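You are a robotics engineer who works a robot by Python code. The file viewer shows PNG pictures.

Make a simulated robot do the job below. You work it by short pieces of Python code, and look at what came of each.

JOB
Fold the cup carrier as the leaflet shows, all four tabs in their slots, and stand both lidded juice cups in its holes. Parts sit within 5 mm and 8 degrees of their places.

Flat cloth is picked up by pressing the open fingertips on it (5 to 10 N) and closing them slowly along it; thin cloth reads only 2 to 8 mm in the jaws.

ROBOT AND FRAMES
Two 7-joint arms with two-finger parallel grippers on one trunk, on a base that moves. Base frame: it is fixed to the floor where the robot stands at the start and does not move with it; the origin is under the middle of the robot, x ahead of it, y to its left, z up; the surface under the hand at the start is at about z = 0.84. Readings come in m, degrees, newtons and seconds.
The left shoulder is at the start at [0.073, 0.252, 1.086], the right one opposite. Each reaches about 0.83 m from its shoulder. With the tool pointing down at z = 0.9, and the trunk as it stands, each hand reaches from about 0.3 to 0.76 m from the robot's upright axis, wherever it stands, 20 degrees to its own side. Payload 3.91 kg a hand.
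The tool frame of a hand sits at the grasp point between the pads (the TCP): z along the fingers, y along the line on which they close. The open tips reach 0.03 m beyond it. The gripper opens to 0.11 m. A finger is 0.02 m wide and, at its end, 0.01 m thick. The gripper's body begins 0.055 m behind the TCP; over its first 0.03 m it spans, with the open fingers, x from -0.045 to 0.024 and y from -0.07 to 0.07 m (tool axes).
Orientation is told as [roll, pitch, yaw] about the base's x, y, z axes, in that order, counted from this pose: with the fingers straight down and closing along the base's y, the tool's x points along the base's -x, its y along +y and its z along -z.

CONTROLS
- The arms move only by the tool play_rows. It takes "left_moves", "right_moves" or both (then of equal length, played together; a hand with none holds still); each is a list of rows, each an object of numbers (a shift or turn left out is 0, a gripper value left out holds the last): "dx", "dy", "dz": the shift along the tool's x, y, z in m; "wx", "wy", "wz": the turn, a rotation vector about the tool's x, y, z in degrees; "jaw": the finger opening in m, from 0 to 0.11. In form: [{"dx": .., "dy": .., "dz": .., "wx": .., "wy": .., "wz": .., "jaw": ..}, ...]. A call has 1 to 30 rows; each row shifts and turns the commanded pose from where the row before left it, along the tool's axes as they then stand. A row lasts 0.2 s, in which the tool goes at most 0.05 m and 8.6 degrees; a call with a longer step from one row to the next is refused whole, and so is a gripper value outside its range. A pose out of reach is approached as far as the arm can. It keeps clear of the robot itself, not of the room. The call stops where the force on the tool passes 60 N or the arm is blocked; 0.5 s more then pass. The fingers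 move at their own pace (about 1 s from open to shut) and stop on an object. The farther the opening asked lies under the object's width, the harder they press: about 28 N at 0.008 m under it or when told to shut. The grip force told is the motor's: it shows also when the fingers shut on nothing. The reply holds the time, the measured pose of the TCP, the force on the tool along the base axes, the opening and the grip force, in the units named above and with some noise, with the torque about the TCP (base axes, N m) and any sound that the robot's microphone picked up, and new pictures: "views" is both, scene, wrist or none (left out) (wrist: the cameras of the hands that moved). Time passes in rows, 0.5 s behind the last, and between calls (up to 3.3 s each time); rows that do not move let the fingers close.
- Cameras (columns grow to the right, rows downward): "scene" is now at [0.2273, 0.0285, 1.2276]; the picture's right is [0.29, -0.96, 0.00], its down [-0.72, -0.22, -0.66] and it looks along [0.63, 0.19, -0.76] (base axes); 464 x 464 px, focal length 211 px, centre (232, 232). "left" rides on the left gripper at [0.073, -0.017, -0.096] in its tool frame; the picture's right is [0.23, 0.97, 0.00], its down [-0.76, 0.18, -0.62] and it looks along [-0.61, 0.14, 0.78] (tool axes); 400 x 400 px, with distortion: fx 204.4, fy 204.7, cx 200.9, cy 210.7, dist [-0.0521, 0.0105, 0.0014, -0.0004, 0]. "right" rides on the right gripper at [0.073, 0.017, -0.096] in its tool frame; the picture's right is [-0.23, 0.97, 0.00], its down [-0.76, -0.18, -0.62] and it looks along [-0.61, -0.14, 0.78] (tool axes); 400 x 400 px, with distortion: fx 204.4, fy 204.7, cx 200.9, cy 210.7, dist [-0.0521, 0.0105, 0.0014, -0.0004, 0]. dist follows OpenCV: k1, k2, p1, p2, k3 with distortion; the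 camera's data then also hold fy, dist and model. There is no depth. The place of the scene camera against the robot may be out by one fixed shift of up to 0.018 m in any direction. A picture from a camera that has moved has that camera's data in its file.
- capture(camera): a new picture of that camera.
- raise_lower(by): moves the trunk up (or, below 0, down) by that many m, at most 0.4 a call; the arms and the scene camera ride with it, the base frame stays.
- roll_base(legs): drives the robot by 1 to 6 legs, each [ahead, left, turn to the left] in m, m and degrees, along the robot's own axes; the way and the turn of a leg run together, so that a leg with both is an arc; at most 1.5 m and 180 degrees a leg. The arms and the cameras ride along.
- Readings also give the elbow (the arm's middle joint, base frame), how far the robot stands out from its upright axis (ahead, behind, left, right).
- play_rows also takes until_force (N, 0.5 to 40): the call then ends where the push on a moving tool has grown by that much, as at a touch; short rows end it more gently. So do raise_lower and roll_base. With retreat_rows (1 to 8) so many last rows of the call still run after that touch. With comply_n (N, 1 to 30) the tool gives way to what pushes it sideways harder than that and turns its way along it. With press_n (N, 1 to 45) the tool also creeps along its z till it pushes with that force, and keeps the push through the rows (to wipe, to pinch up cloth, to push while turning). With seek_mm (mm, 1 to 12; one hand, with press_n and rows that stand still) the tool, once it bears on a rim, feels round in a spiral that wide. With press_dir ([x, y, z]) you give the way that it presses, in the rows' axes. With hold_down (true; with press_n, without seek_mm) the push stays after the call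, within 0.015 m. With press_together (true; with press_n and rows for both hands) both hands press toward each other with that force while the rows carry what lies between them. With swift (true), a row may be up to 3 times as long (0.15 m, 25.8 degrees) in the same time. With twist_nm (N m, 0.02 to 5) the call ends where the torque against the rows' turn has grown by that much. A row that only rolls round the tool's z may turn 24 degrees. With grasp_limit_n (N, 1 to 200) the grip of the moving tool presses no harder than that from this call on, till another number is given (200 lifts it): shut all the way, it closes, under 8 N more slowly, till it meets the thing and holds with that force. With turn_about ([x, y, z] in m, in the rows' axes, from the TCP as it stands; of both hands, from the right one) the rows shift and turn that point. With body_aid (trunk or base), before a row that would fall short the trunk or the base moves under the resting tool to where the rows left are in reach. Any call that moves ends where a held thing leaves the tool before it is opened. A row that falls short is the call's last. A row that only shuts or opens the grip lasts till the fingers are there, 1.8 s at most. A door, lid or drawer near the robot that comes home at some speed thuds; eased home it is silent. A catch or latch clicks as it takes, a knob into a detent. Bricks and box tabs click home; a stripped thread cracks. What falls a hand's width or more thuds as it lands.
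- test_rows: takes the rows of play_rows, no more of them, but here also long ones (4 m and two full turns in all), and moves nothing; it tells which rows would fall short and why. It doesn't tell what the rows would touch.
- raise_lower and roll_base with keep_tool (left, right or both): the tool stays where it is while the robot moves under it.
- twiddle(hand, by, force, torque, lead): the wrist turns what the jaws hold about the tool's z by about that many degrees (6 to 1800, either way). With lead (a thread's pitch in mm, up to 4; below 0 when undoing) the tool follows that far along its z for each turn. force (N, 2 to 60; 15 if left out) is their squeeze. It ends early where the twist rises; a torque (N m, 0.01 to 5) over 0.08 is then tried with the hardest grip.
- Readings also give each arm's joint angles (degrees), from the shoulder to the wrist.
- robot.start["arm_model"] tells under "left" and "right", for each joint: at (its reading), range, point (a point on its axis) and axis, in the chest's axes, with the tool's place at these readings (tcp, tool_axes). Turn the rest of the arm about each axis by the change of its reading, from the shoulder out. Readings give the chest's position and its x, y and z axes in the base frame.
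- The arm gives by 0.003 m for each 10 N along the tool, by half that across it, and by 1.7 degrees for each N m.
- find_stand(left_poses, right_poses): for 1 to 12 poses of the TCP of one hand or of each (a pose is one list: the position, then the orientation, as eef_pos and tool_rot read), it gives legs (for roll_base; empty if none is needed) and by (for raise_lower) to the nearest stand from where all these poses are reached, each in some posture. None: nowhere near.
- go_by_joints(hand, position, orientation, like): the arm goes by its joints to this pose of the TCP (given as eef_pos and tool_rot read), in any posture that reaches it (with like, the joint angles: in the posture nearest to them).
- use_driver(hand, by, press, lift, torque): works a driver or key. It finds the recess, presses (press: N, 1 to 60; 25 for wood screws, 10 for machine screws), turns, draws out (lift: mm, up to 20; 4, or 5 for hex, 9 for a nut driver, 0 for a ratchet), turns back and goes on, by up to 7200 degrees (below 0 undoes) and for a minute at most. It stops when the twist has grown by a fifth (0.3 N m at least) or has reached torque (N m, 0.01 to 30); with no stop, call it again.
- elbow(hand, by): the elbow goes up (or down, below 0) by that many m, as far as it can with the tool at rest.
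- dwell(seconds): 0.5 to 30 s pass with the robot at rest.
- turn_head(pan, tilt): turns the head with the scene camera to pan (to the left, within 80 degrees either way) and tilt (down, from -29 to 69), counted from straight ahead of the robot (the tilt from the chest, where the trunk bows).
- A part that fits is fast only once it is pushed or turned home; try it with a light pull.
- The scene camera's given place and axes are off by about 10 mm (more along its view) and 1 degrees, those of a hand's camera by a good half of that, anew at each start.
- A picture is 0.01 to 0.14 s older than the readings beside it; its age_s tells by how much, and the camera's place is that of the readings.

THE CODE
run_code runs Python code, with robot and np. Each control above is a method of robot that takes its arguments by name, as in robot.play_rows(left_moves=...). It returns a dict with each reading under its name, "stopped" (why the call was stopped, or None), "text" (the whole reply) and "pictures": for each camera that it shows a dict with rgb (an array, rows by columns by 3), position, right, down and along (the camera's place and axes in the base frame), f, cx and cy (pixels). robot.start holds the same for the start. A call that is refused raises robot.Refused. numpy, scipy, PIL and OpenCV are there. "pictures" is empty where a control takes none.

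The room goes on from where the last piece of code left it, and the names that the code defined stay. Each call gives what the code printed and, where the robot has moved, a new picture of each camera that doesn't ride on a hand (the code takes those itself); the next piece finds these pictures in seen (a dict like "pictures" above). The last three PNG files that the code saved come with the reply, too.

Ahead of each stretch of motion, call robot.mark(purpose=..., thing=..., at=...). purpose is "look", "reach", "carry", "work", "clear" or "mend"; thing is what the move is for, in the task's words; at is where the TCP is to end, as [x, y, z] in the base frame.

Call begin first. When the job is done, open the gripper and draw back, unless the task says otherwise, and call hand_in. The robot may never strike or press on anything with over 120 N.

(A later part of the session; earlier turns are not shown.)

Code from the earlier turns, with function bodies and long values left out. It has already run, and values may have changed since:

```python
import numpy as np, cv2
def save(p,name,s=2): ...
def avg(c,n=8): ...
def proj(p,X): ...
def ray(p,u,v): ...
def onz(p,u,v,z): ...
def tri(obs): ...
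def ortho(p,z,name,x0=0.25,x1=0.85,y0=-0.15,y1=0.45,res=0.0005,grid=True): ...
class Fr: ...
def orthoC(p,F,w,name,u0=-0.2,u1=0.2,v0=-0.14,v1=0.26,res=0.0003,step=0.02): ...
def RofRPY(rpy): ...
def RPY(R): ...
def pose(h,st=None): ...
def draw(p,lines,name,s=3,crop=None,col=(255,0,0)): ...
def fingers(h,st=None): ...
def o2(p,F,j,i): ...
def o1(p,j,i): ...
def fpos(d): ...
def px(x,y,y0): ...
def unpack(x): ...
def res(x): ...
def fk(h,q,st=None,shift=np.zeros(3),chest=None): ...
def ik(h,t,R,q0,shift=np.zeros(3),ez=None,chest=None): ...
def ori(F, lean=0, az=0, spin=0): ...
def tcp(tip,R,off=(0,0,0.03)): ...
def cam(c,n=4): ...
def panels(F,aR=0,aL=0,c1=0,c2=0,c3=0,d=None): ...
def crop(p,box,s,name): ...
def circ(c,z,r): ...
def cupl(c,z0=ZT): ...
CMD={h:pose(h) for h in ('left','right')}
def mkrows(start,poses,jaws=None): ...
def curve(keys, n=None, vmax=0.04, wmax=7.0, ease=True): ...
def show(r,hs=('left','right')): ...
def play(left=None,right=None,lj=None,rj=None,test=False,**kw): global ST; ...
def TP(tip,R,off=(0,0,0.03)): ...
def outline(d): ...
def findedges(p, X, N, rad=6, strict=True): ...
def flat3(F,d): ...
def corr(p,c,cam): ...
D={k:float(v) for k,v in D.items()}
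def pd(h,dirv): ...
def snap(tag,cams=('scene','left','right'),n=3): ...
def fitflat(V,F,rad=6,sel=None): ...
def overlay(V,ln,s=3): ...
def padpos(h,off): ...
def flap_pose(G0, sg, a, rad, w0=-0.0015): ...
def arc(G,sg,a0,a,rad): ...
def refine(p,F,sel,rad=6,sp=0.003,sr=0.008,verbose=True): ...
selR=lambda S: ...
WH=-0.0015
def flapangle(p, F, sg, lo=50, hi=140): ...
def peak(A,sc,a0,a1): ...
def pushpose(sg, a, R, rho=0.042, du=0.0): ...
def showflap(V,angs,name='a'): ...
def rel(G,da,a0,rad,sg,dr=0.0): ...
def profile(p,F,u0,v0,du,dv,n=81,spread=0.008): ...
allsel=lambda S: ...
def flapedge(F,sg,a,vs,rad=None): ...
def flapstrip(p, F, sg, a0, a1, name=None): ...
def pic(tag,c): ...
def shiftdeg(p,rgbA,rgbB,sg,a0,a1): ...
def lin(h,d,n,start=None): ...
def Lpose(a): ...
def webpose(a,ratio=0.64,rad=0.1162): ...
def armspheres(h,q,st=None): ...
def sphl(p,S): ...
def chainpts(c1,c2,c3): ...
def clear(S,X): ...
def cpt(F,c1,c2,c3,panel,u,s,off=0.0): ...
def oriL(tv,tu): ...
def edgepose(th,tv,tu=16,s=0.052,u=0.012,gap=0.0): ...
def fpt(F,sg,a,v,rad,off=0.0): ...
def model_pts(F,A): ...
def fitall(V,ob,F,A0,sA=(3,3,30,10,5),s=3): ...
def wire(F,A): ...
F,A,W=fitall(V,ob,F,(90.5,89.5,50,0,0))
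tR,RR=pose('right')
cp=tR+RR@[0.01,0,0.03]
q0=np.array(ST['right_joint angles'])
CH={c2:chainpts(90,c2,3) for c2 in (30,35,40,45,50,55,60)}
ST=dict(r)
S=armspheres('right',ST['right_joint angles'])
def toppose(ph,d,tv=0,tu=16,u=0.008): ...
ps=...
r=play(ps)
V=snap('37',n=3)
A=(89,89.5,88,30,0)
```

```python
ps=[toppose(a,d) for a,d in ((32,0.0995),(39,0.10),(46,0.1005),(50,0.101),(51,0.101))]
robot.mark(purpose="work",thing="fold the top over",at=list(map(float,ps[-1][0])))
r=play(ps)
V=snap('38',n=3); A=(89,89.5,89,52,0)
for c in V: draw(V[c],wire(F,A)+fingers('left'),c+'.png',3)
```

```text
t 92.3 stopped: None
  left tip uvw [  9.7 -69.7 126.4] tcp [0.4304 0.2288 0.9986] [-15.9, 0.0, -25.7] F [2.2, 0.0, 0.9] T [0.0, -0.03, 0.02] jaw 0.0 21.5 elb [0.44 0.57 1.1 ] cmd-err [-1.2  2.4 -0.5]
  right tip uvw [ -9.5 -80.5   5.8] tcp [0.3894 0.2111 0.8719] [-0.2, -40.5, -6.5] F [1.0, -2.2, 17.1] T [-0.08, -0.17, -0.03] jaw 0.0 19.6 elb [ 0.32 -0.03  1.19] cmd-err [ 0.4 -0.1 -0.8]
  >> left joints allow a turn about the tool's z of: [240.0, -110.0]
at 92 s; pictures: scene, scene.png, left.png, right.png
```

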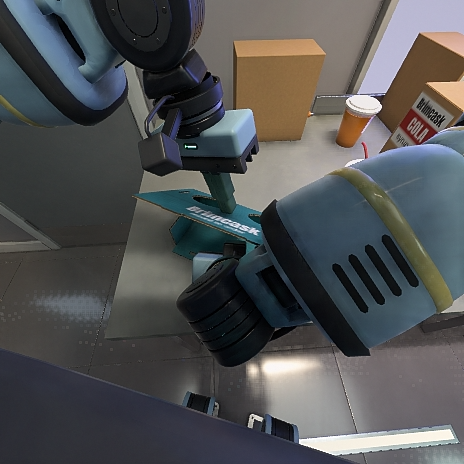

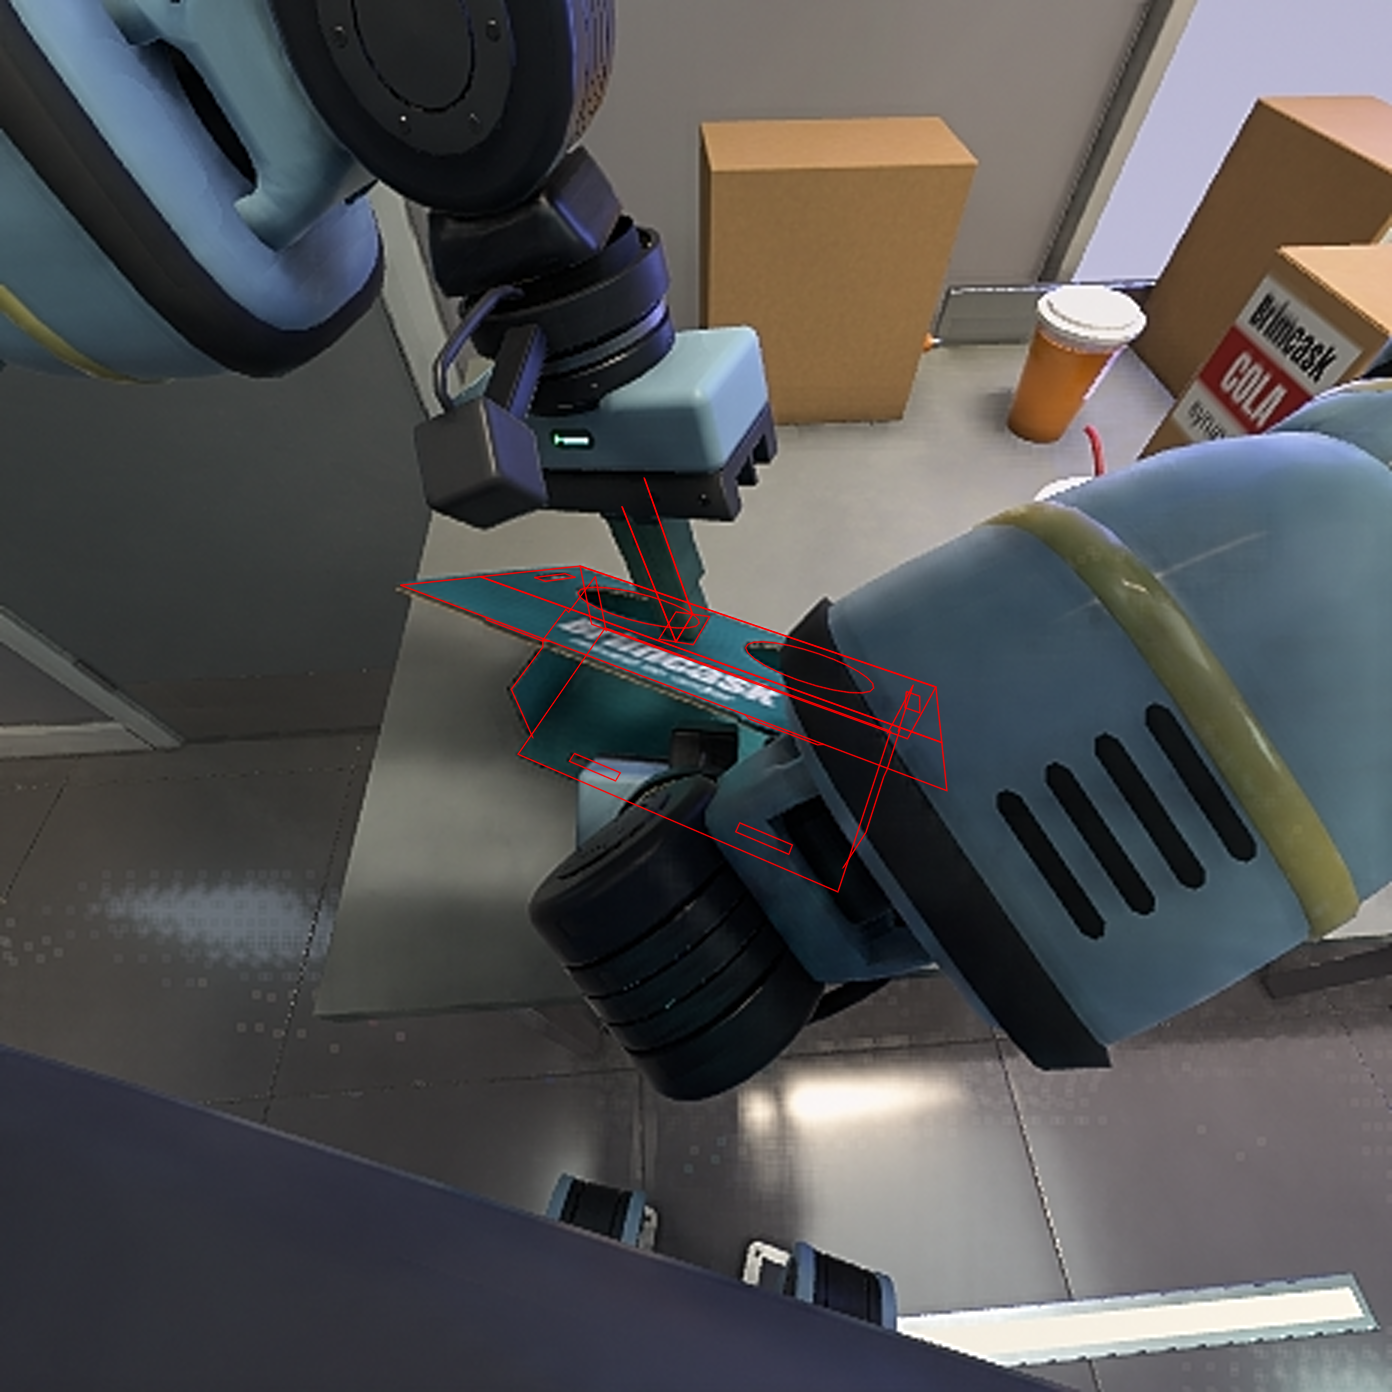

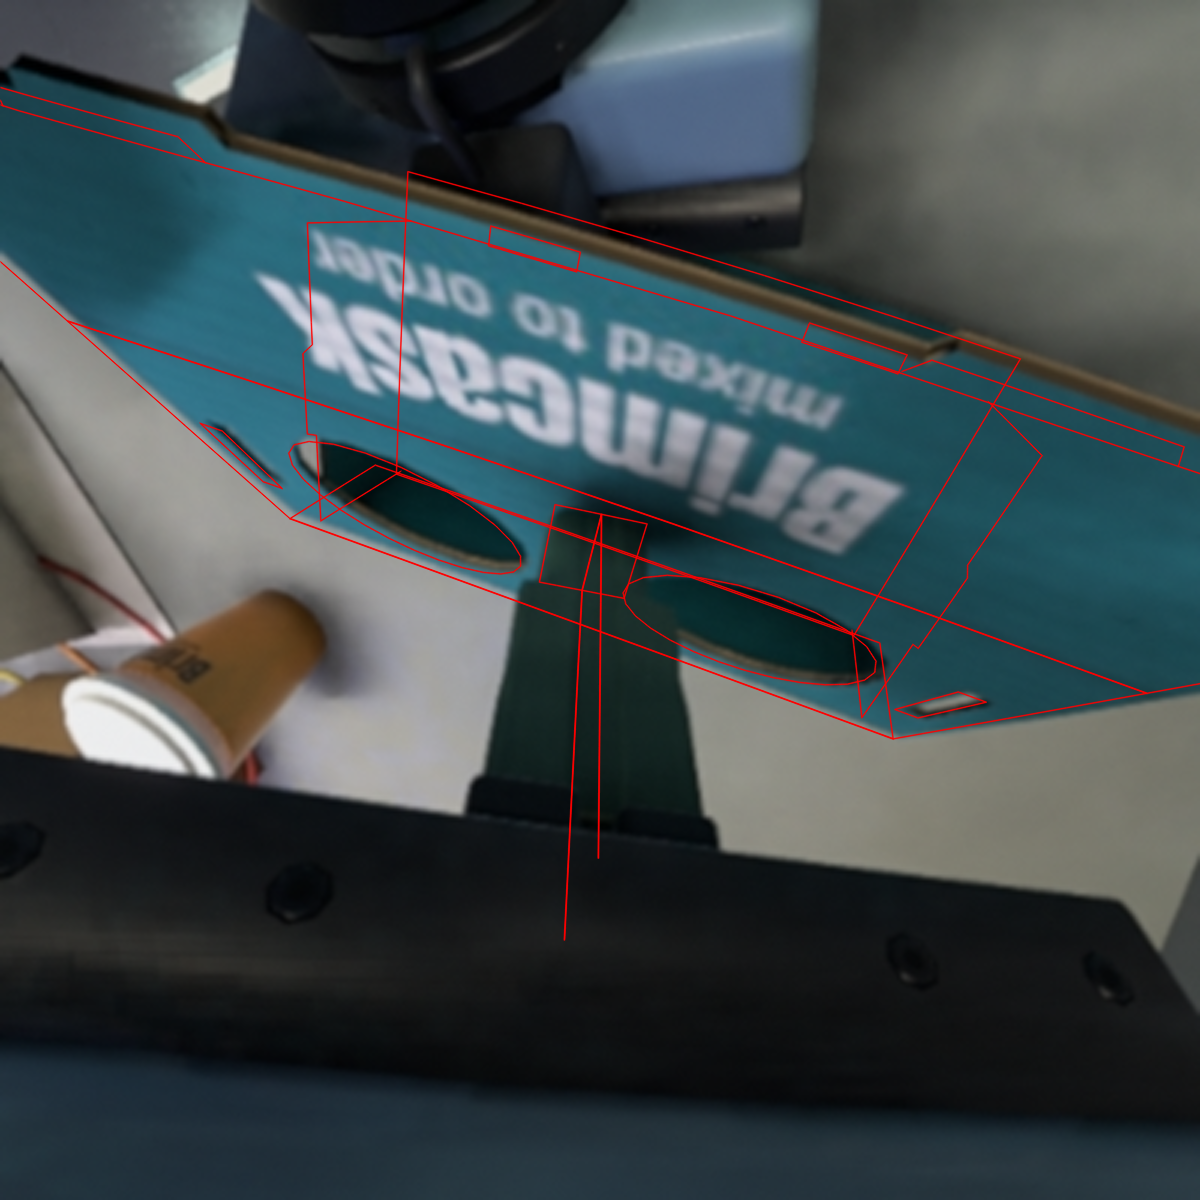

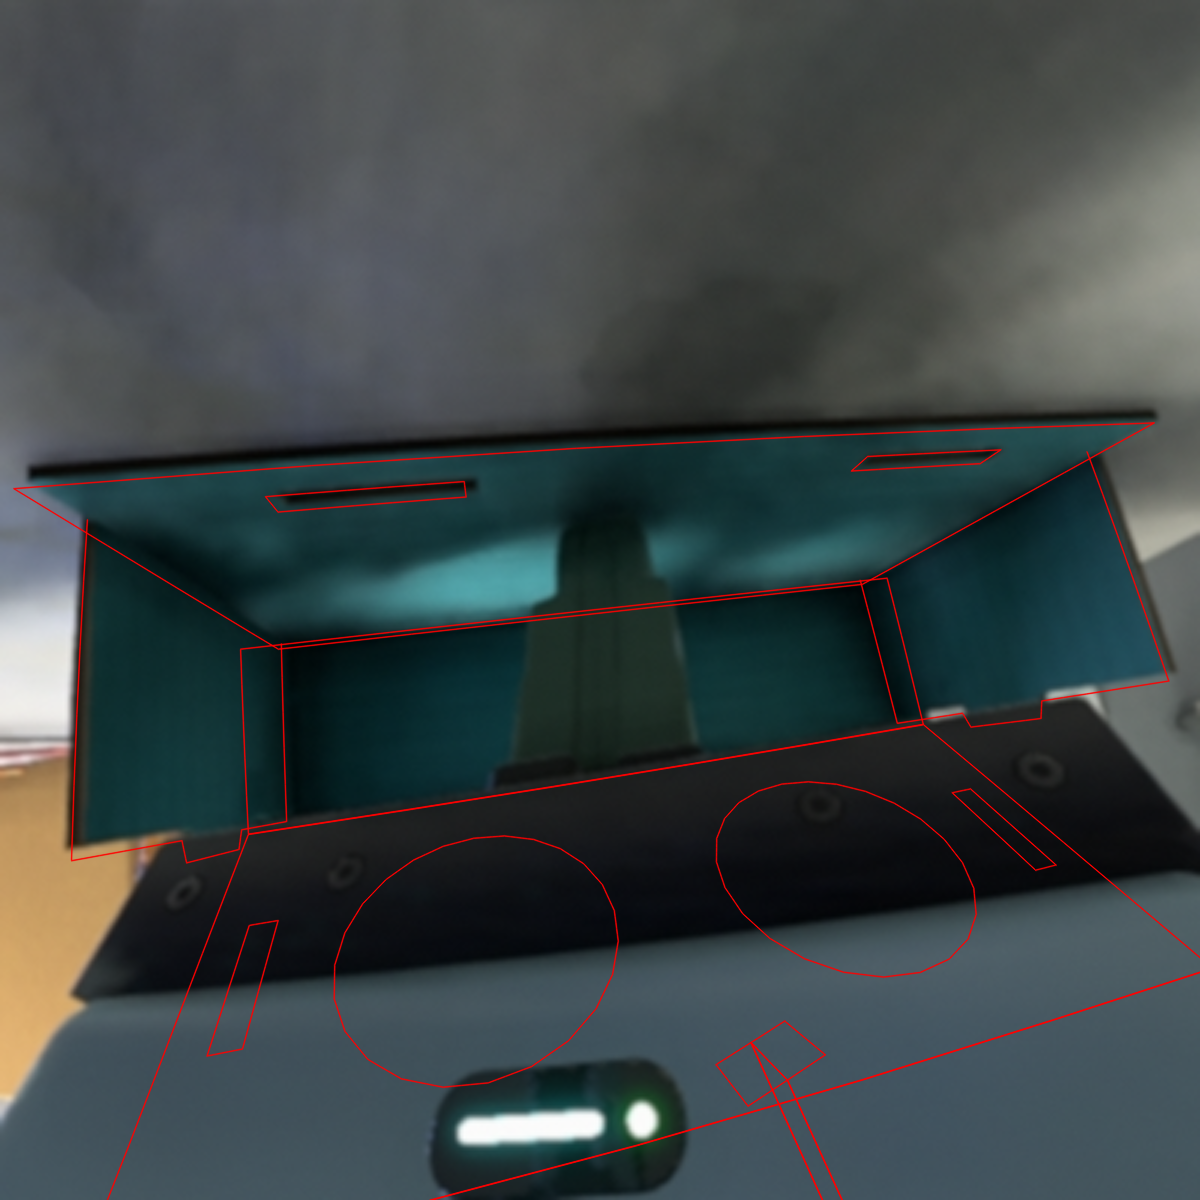

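```python
tR,RR=pose('right'); CMD['right']=(tR-[0,0,0.005],RR)
kr=[(tR+[0,0,0.007],RR),TP(F(-0.035,-0.122,0.018),ori(F,38,-32,21)),TP(F(-0.11,-0.148,0.024),ori(F,30,-48,14)),TP(F(-0.185,-0.155,0.05),ori(F,22,-60,5))]
pr=[(tR+[0,0,0.002],RR),kr[0]]+curve(kr,9)
X=chainpts(90,53,0); FLP=np.array([fpt(F,-1,90,v,r_) for v in np.linspace(-0.105,0,10) for r_ in np.linspace(0,0.06,5)])
for ez in (None,1.1):
    q=np.array(ST['right_joint angles']); o=[]
    for t,R in pr:
        q,e_,pts=ik('right',t,R,q,ez=ez); S=armspheres('right',q); o.append((clear(S,X)[0],clear(S,FLP)[0]))
    print(o,np.round(pts[3],2),np.round(pts[5],2),[clear(S,chainpts(90,c,0)) for c in (60,70,80,90)])
rr=play(right=pr,test=True)
```

```text
[(12, 34), (9, 36), (14, 36), (20, 40), (22, 48), (19, 58), (17, 63), (17, 68), (17, 82), (17, 91), (20, 97)] [ 0.23 -0.21  0.93] [0.24 0.05 1.11] [(17, 12), (30, 12), (53, 12), (79, 12)]
[(-13, 34), (-13, 36), (-6, 36), (13, 40), (22, 48), (19, 58), (17, 63), (17, 68), (17, 82), (17, 91), (20, 97)] [ 0.24 -0.26  1.07] [0.24 0.05 1.11] [(17, 12), (30, 12), (53, 12), (79, 12)]
right hand would fall short: row 7, 8, 9, 10, 11 (row 7: joint 4 at its end (1 is at the shoulder); short by 0.005 m and 1.0 degrees; the last pose is in reach with the trunk moved by 0.1 m; with body_aid the robot looks for a place from which the rows are in reach)
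at 92 s; pictures: scene
```

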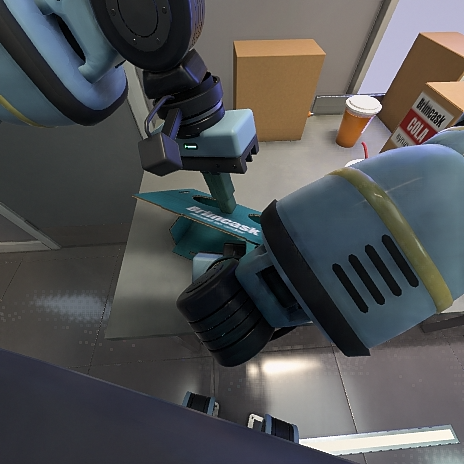

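```python
kr=[(tR+[0,0,0.007],RR),TP(F(-0.035,-0.122,0.018),ori(F,37,-22,18)),TP(F(-0.11,-0.142,0.022),ori(F,24,-20,10)),TP(F(-0.175,-0.138,0.03),ori(F,11,-15,3)),TP(F(-0.21,-0.125,0.045),ori(F,3,0,0))]
pr=[(tR+[0,0,0.002],RR),kr[0]]+curve(kr,9)
for ez in (1.18,1.1):
    q=np.array(ST['right_joint angles']); o=[]
    for t,R in pr:
        q,e_,pts=ik('right',t,R,q,ez=ez); S=armspheres('right',q); o.append((clear(S,X),int(q[3])))
    print(o,np.round(pts[3],2),np.round(pts[5],2),[clear(S,chainpts(90,c,0)) for c in (60,70,80,90)])
rr=play(right=pr,test=True)
```

```text
[((9, 2), 119), ((9, 11), 119), ((15, 11), 122), ((23, 11), 128), ((22, 11), 132), ((14, 11), 136), ((9, 11), 139), ((18, 14), 140), ((11, 14), 139), ((20, 14), 138), ((26, 14), 137)] [ 0.23 -0.24  1.18] [0.27 0.05 1.11] [(27, 12), (37, 12), (55, 12), (75, 12)]
[((-13, 2), 119), ((-13, 2), 119), ((-4, 2), 122), ((13, 2), 128), ((22, 11), 132), ((14, 11), 136), ((9, 11), 139), ((18, 14), 140), ((11, 14), 139), ((20, 14), 138), ((26, 14), 137)] [ 0.24 -0.25  1.1 ] [0.27 0.05 1.11] [(27, 12), (37, 12), (55, 12), (75, 12)]
every row is in reach
at 92 s; pictures: scene
```

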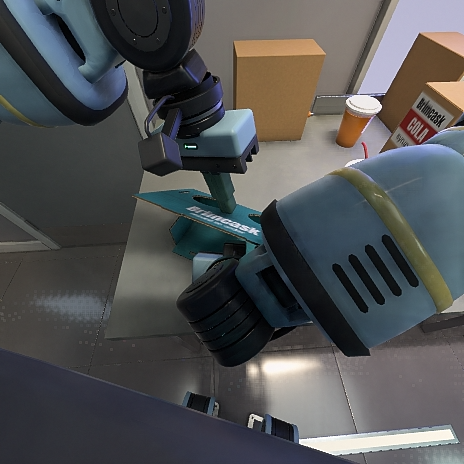

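```python
kr=[(tR+[0,0,0.006],RR),TP(F(-0.035,-0.124,0.014),ori(F,37,-22,18)),TP(F(-0.11,-0.146,0.014),ori(F,24,-20,10)),TP(F(-0.178,-0.141,0.022),ori(F,11,-15,3)),TP(F(-0.212,-0.125,0.042),ori(F,3,0,0))]
pr=[(tR+[0,0,0.002],RR),kr[0]]+curve(kr,9)
rr=play(right=pr,test=True)
if 'every row is in reach' in rr['text']:
    robot.mark(purpose="clear",thing="floor panel: right hand out from under the top",at=list(map(float,pr[-1][0])))
    r=play(right=pr)
    V=snap('39',n=3)
    for c in V: draw(V[c],wire(F,A)+fingers('left'),c+'.png',3)
```

```text
every row is in reach
t 94.9 stopped: None
  left tip uvw [  9.5 -69.3 126.8] tcp [0.4308 0.2285 0.9989] [-16.0, 0.2, -25.7] F [0.6, 0.2, 2.0] T [-0.05, -0.01, 0.0] jaw 0.0 21.9 elb [0.44 0.57 1.1 ] cmd-err [-0.8  2.1 -0.2]
  right tip uvw [-214.1 -123.5   42.6] tcp [0.2804 0.0436 0.9159] [-0.2, -2.1, -25.4] F [0.2, -0.2, -0.1] T [0.03, -0.01, 0.01] jaw 0.0 20.2 elb [ 0.23 -0.25  1.19] cmd-err [ 0.9 -2.7  0.6]
  >> right joints allow a turn about the tool's z of: [240.0, -100.0]
at 95 s; pictures: scene, scene.png, left.png, right.png
```

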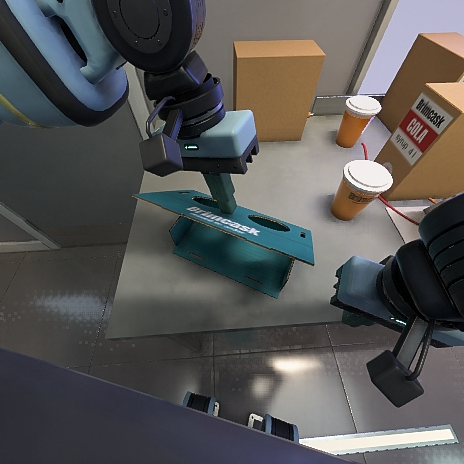

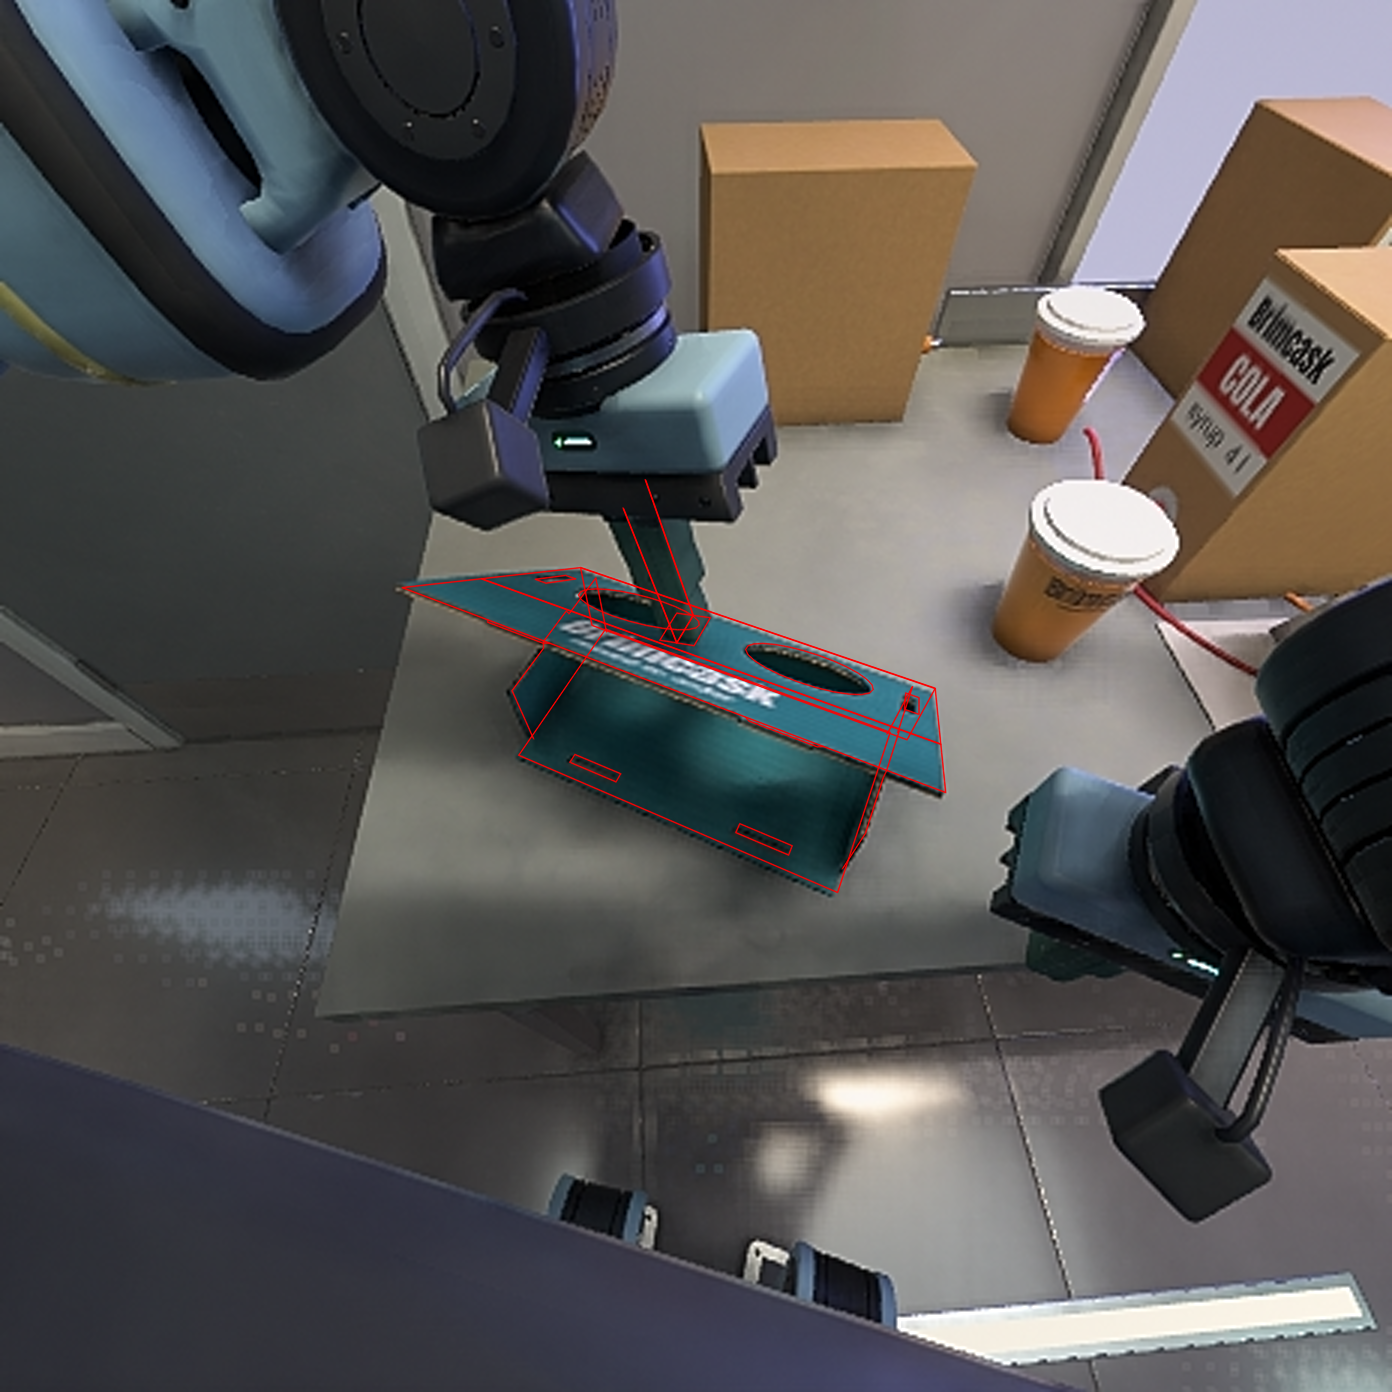

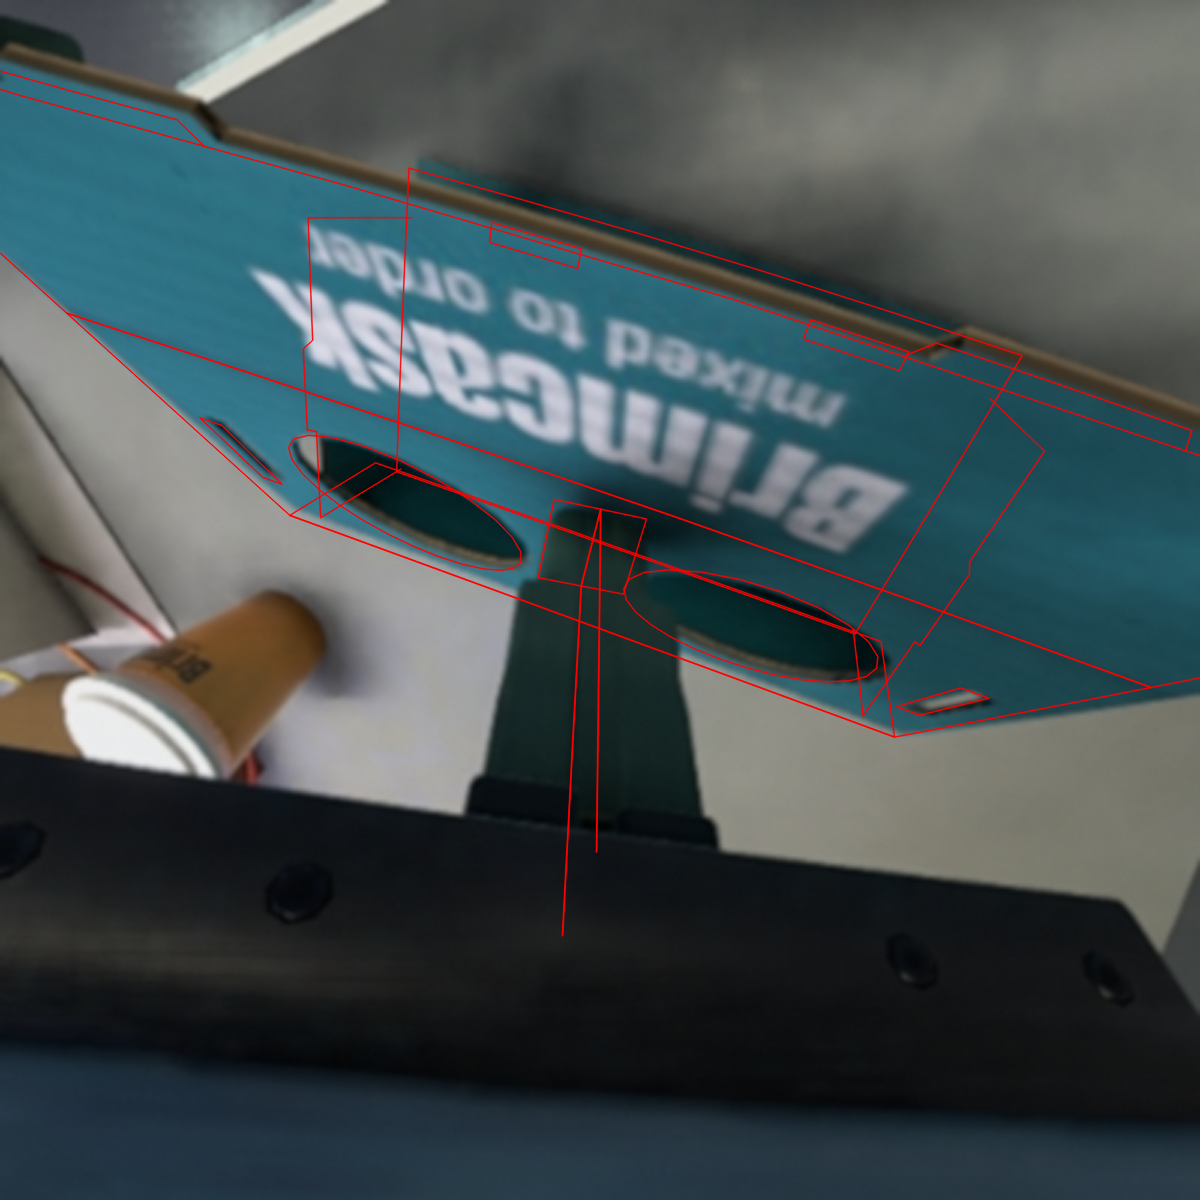

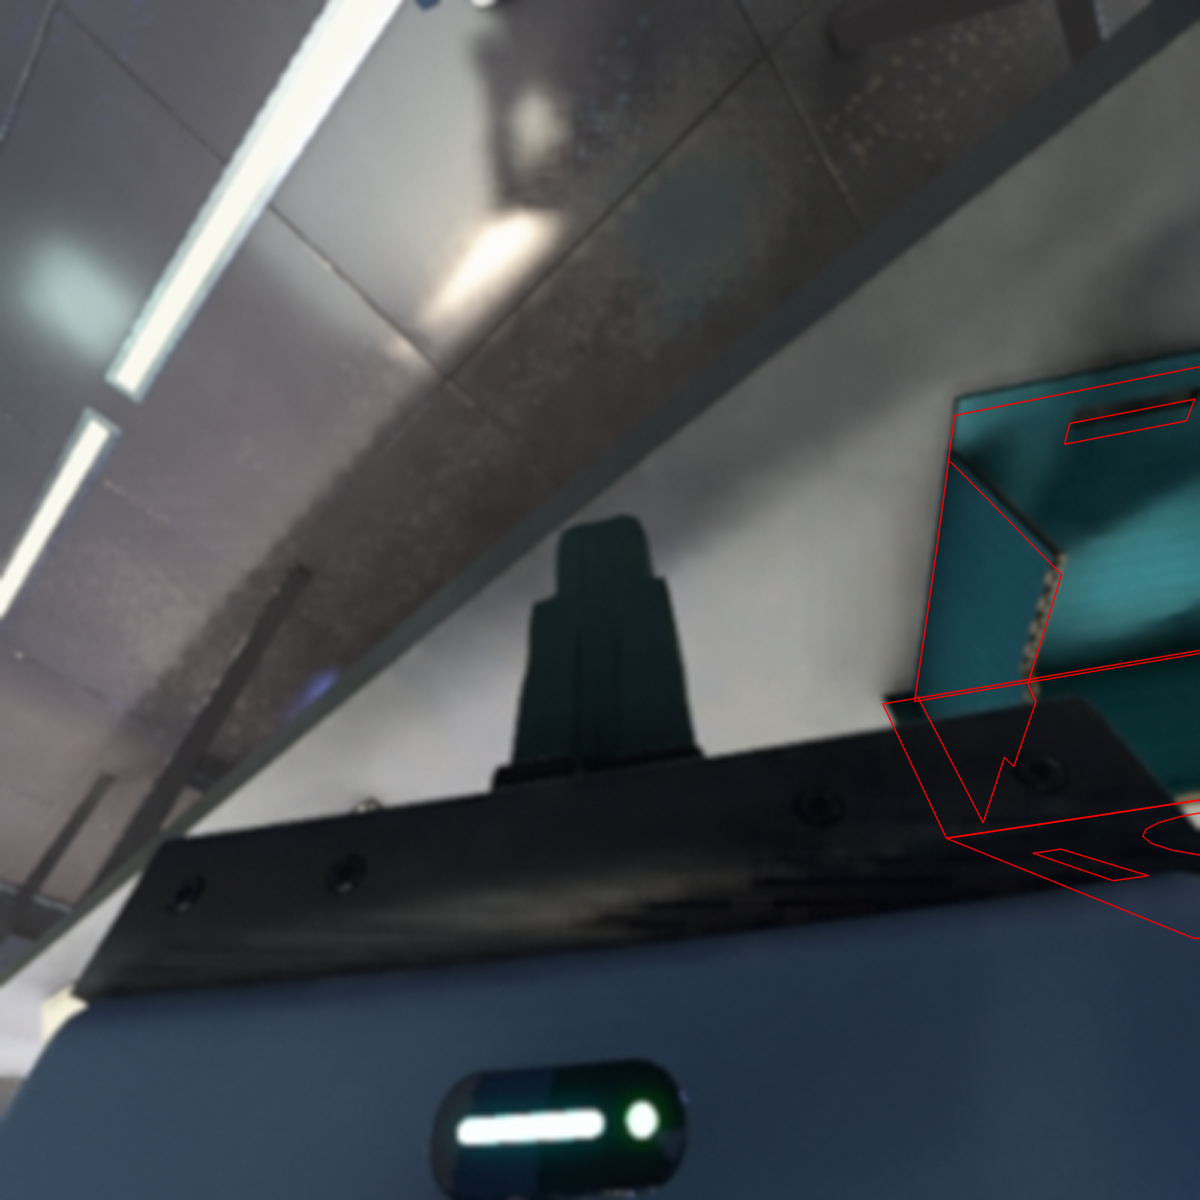

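```python
ps=[toppose(a,d) for a,d in ((55,0.1015),(63,0.1025),(71,0.1035),(78,0.1045),(82,0.105),(83,0.105))]
robot.mark(purpose="work",thing="fold the top down onto the end tabs",at=list(map(float,toppose(90,0.105)[0])))
r=play(ps)
V=snap('40',n=6); A=(89,89.5,90,83,0)
draw(V['scene'],wire(F,A),'a.png',4,(100,150,350,330)); draw(V['scene'],[],'b.png',7,(130,170,330,310)); draw(V['left'],[],'c.png',4,(0,40,400,290))
```

```text
t 96.4 stopped: None
  left tip uvw [  9.  -95.8  76.3] tcp [0.4067 0.2395 0.9484] [-16.0, 0.2, -25.7] F [-0.9, 0.0, 1.2] T [-0.04, 0.02, 0.02] jaw 0.0 21.9 elb [0.44 0.59 1.07] cmd-err [-1.   1.6 -0.3]
  right tip uvw [-213.9 -123.6   42.3] tcp [0.2803 0.0439 0.9156] [-0.3, -2.3, -25.4] F [-0.7, 0.1, 0.1] T [0.05, -0.02, 0.02] jaw 0.0 20.5 elb [ 0.23 -0.25  1.19] cmd-err [ 0.8 -2.4  0.3]
  >> left joints allow a turn about the tool's z of: [240.0, -100.0]
at 96 s; pictures: scene, a.png, b.png, c.png
```

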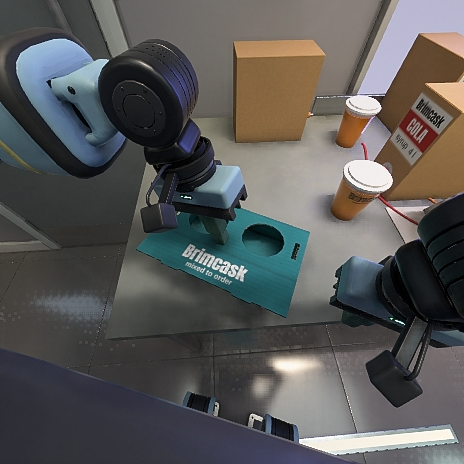

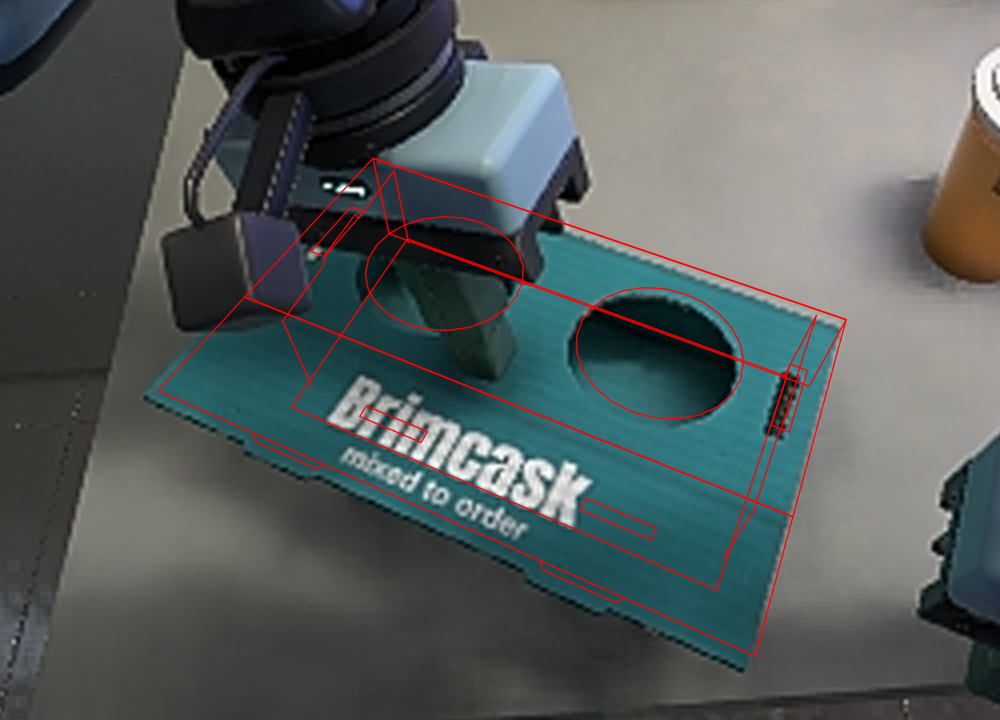

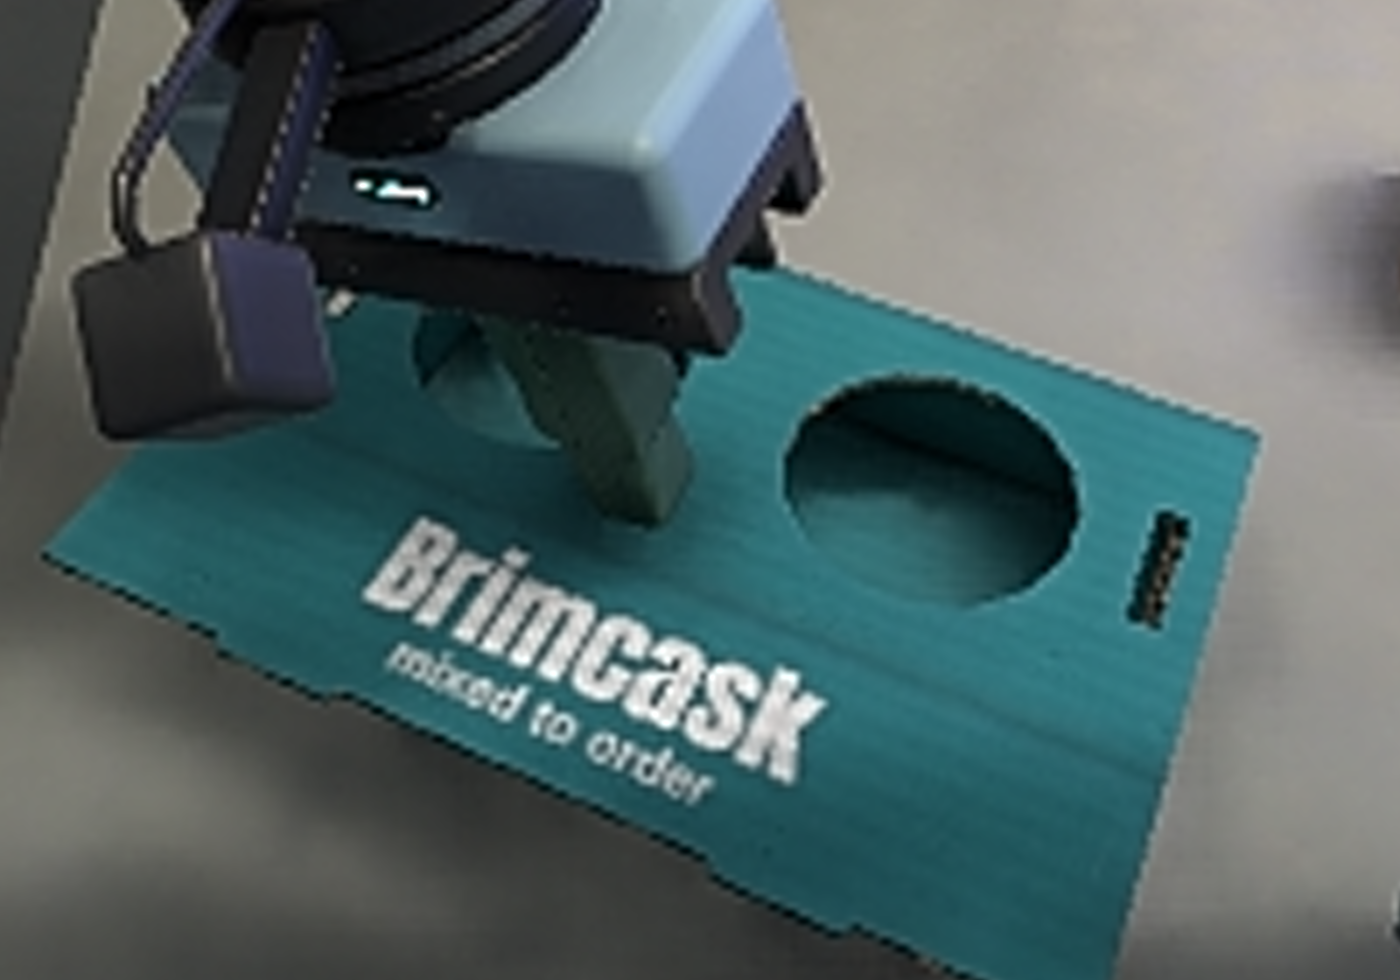

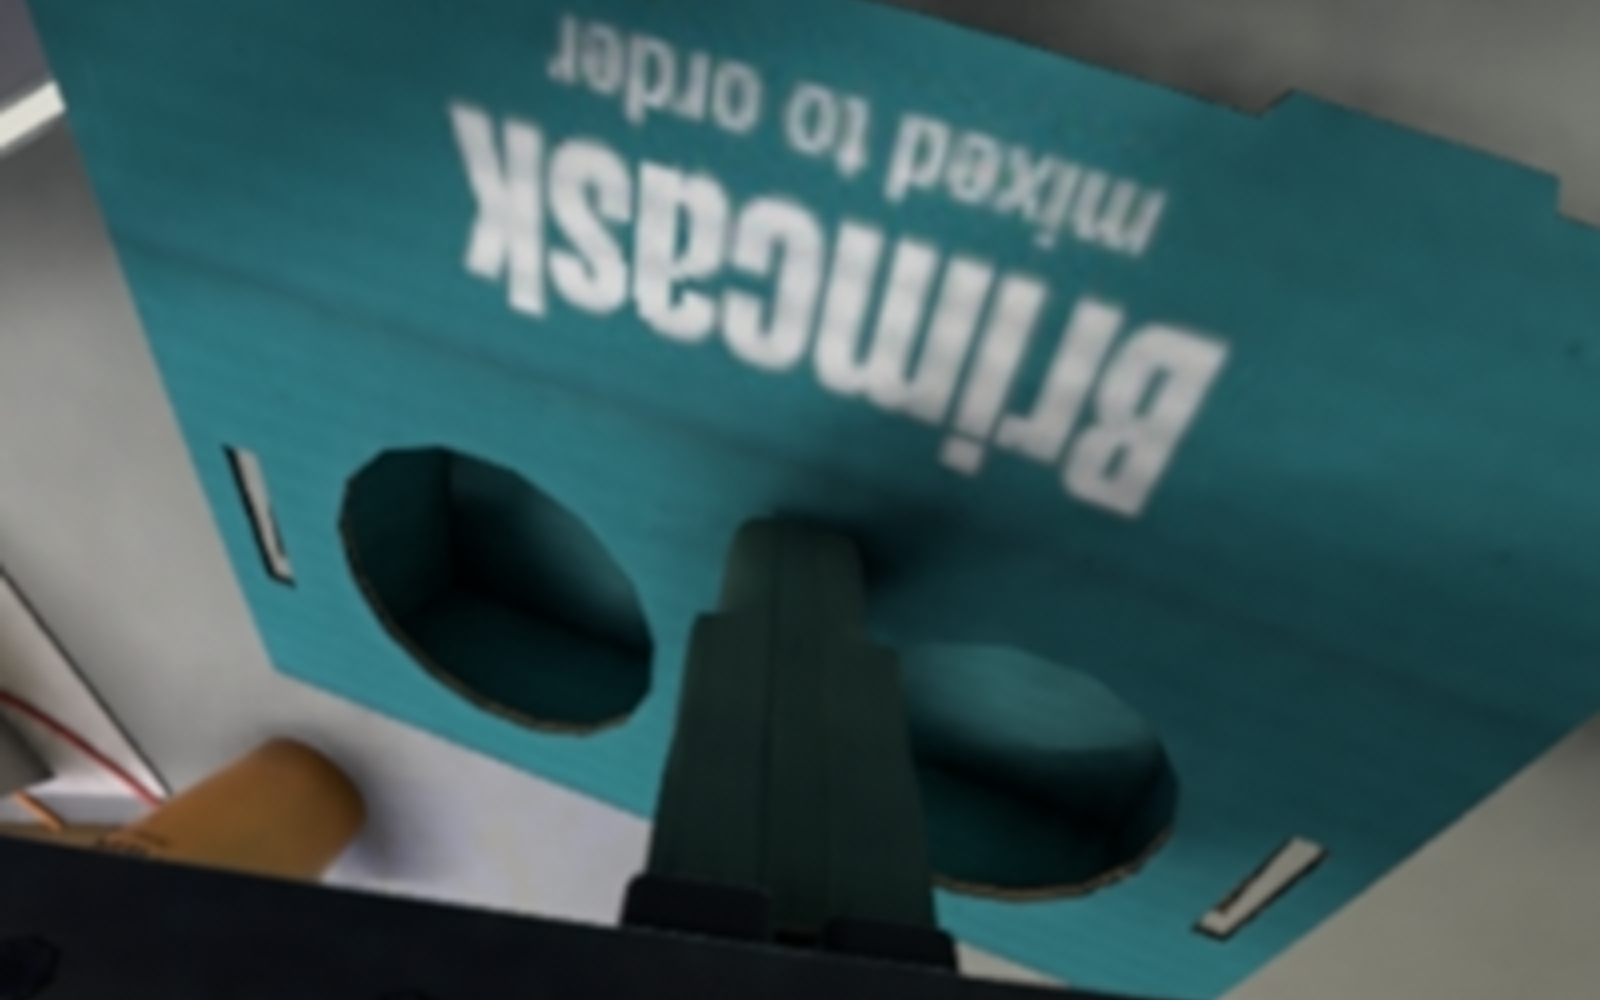

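```python
t,R=CMD['left']
ps=[(t+F.w*-0.004-F.v*0.0005,R),(t+F.w*-0.008-F.v*0.001,R)]; ps+=[ps[-1]]*6
r=play(ps,press_n=10,press_dir=pd('left',[0,0,-1]),hold_down=True)
V=snap('41',n=6); A=(90,90,90,90,0)
draw(V['scene'],[],'b.png',7,(130,170,330,330)); draw(V['left'],[],'c.png',4,(0,40,400,290)); draw(V['right'],[],'a.png',6,(250,100,400,280))
```

```text
t 98.2 stopped: None
  left tip uvw [  9.3 -97.8  60.8] tcp [0.4049 0.2407 0.9329] [-16.0, 0.0, -25.7] F [-0.8, 0.3, 10.3] T [-0.01, -0.02, 0.0] jaw 0.0 22.0 elb [0.43 0.59 1.06] cmd-err [-1.9  2.4 -7.8]
  right tip uvw [-214.  -123.9   42.4] tcp [0.28   0.044  0.9157] [-0.3, -2.3, -25.4] F [0.4, -0.5, 0.0] T [0.02, 0.01, 0.0] jaw 0.0 20.3 elb [ 0.23 -0.25  1.19] cmd-err [ 0.5 -2.3  0.4]
  >> left joints allow a turn about the tool's z of: [240.0, -100.0]
at 98 s; pictures: scene, b.png, c.png, a.png
```

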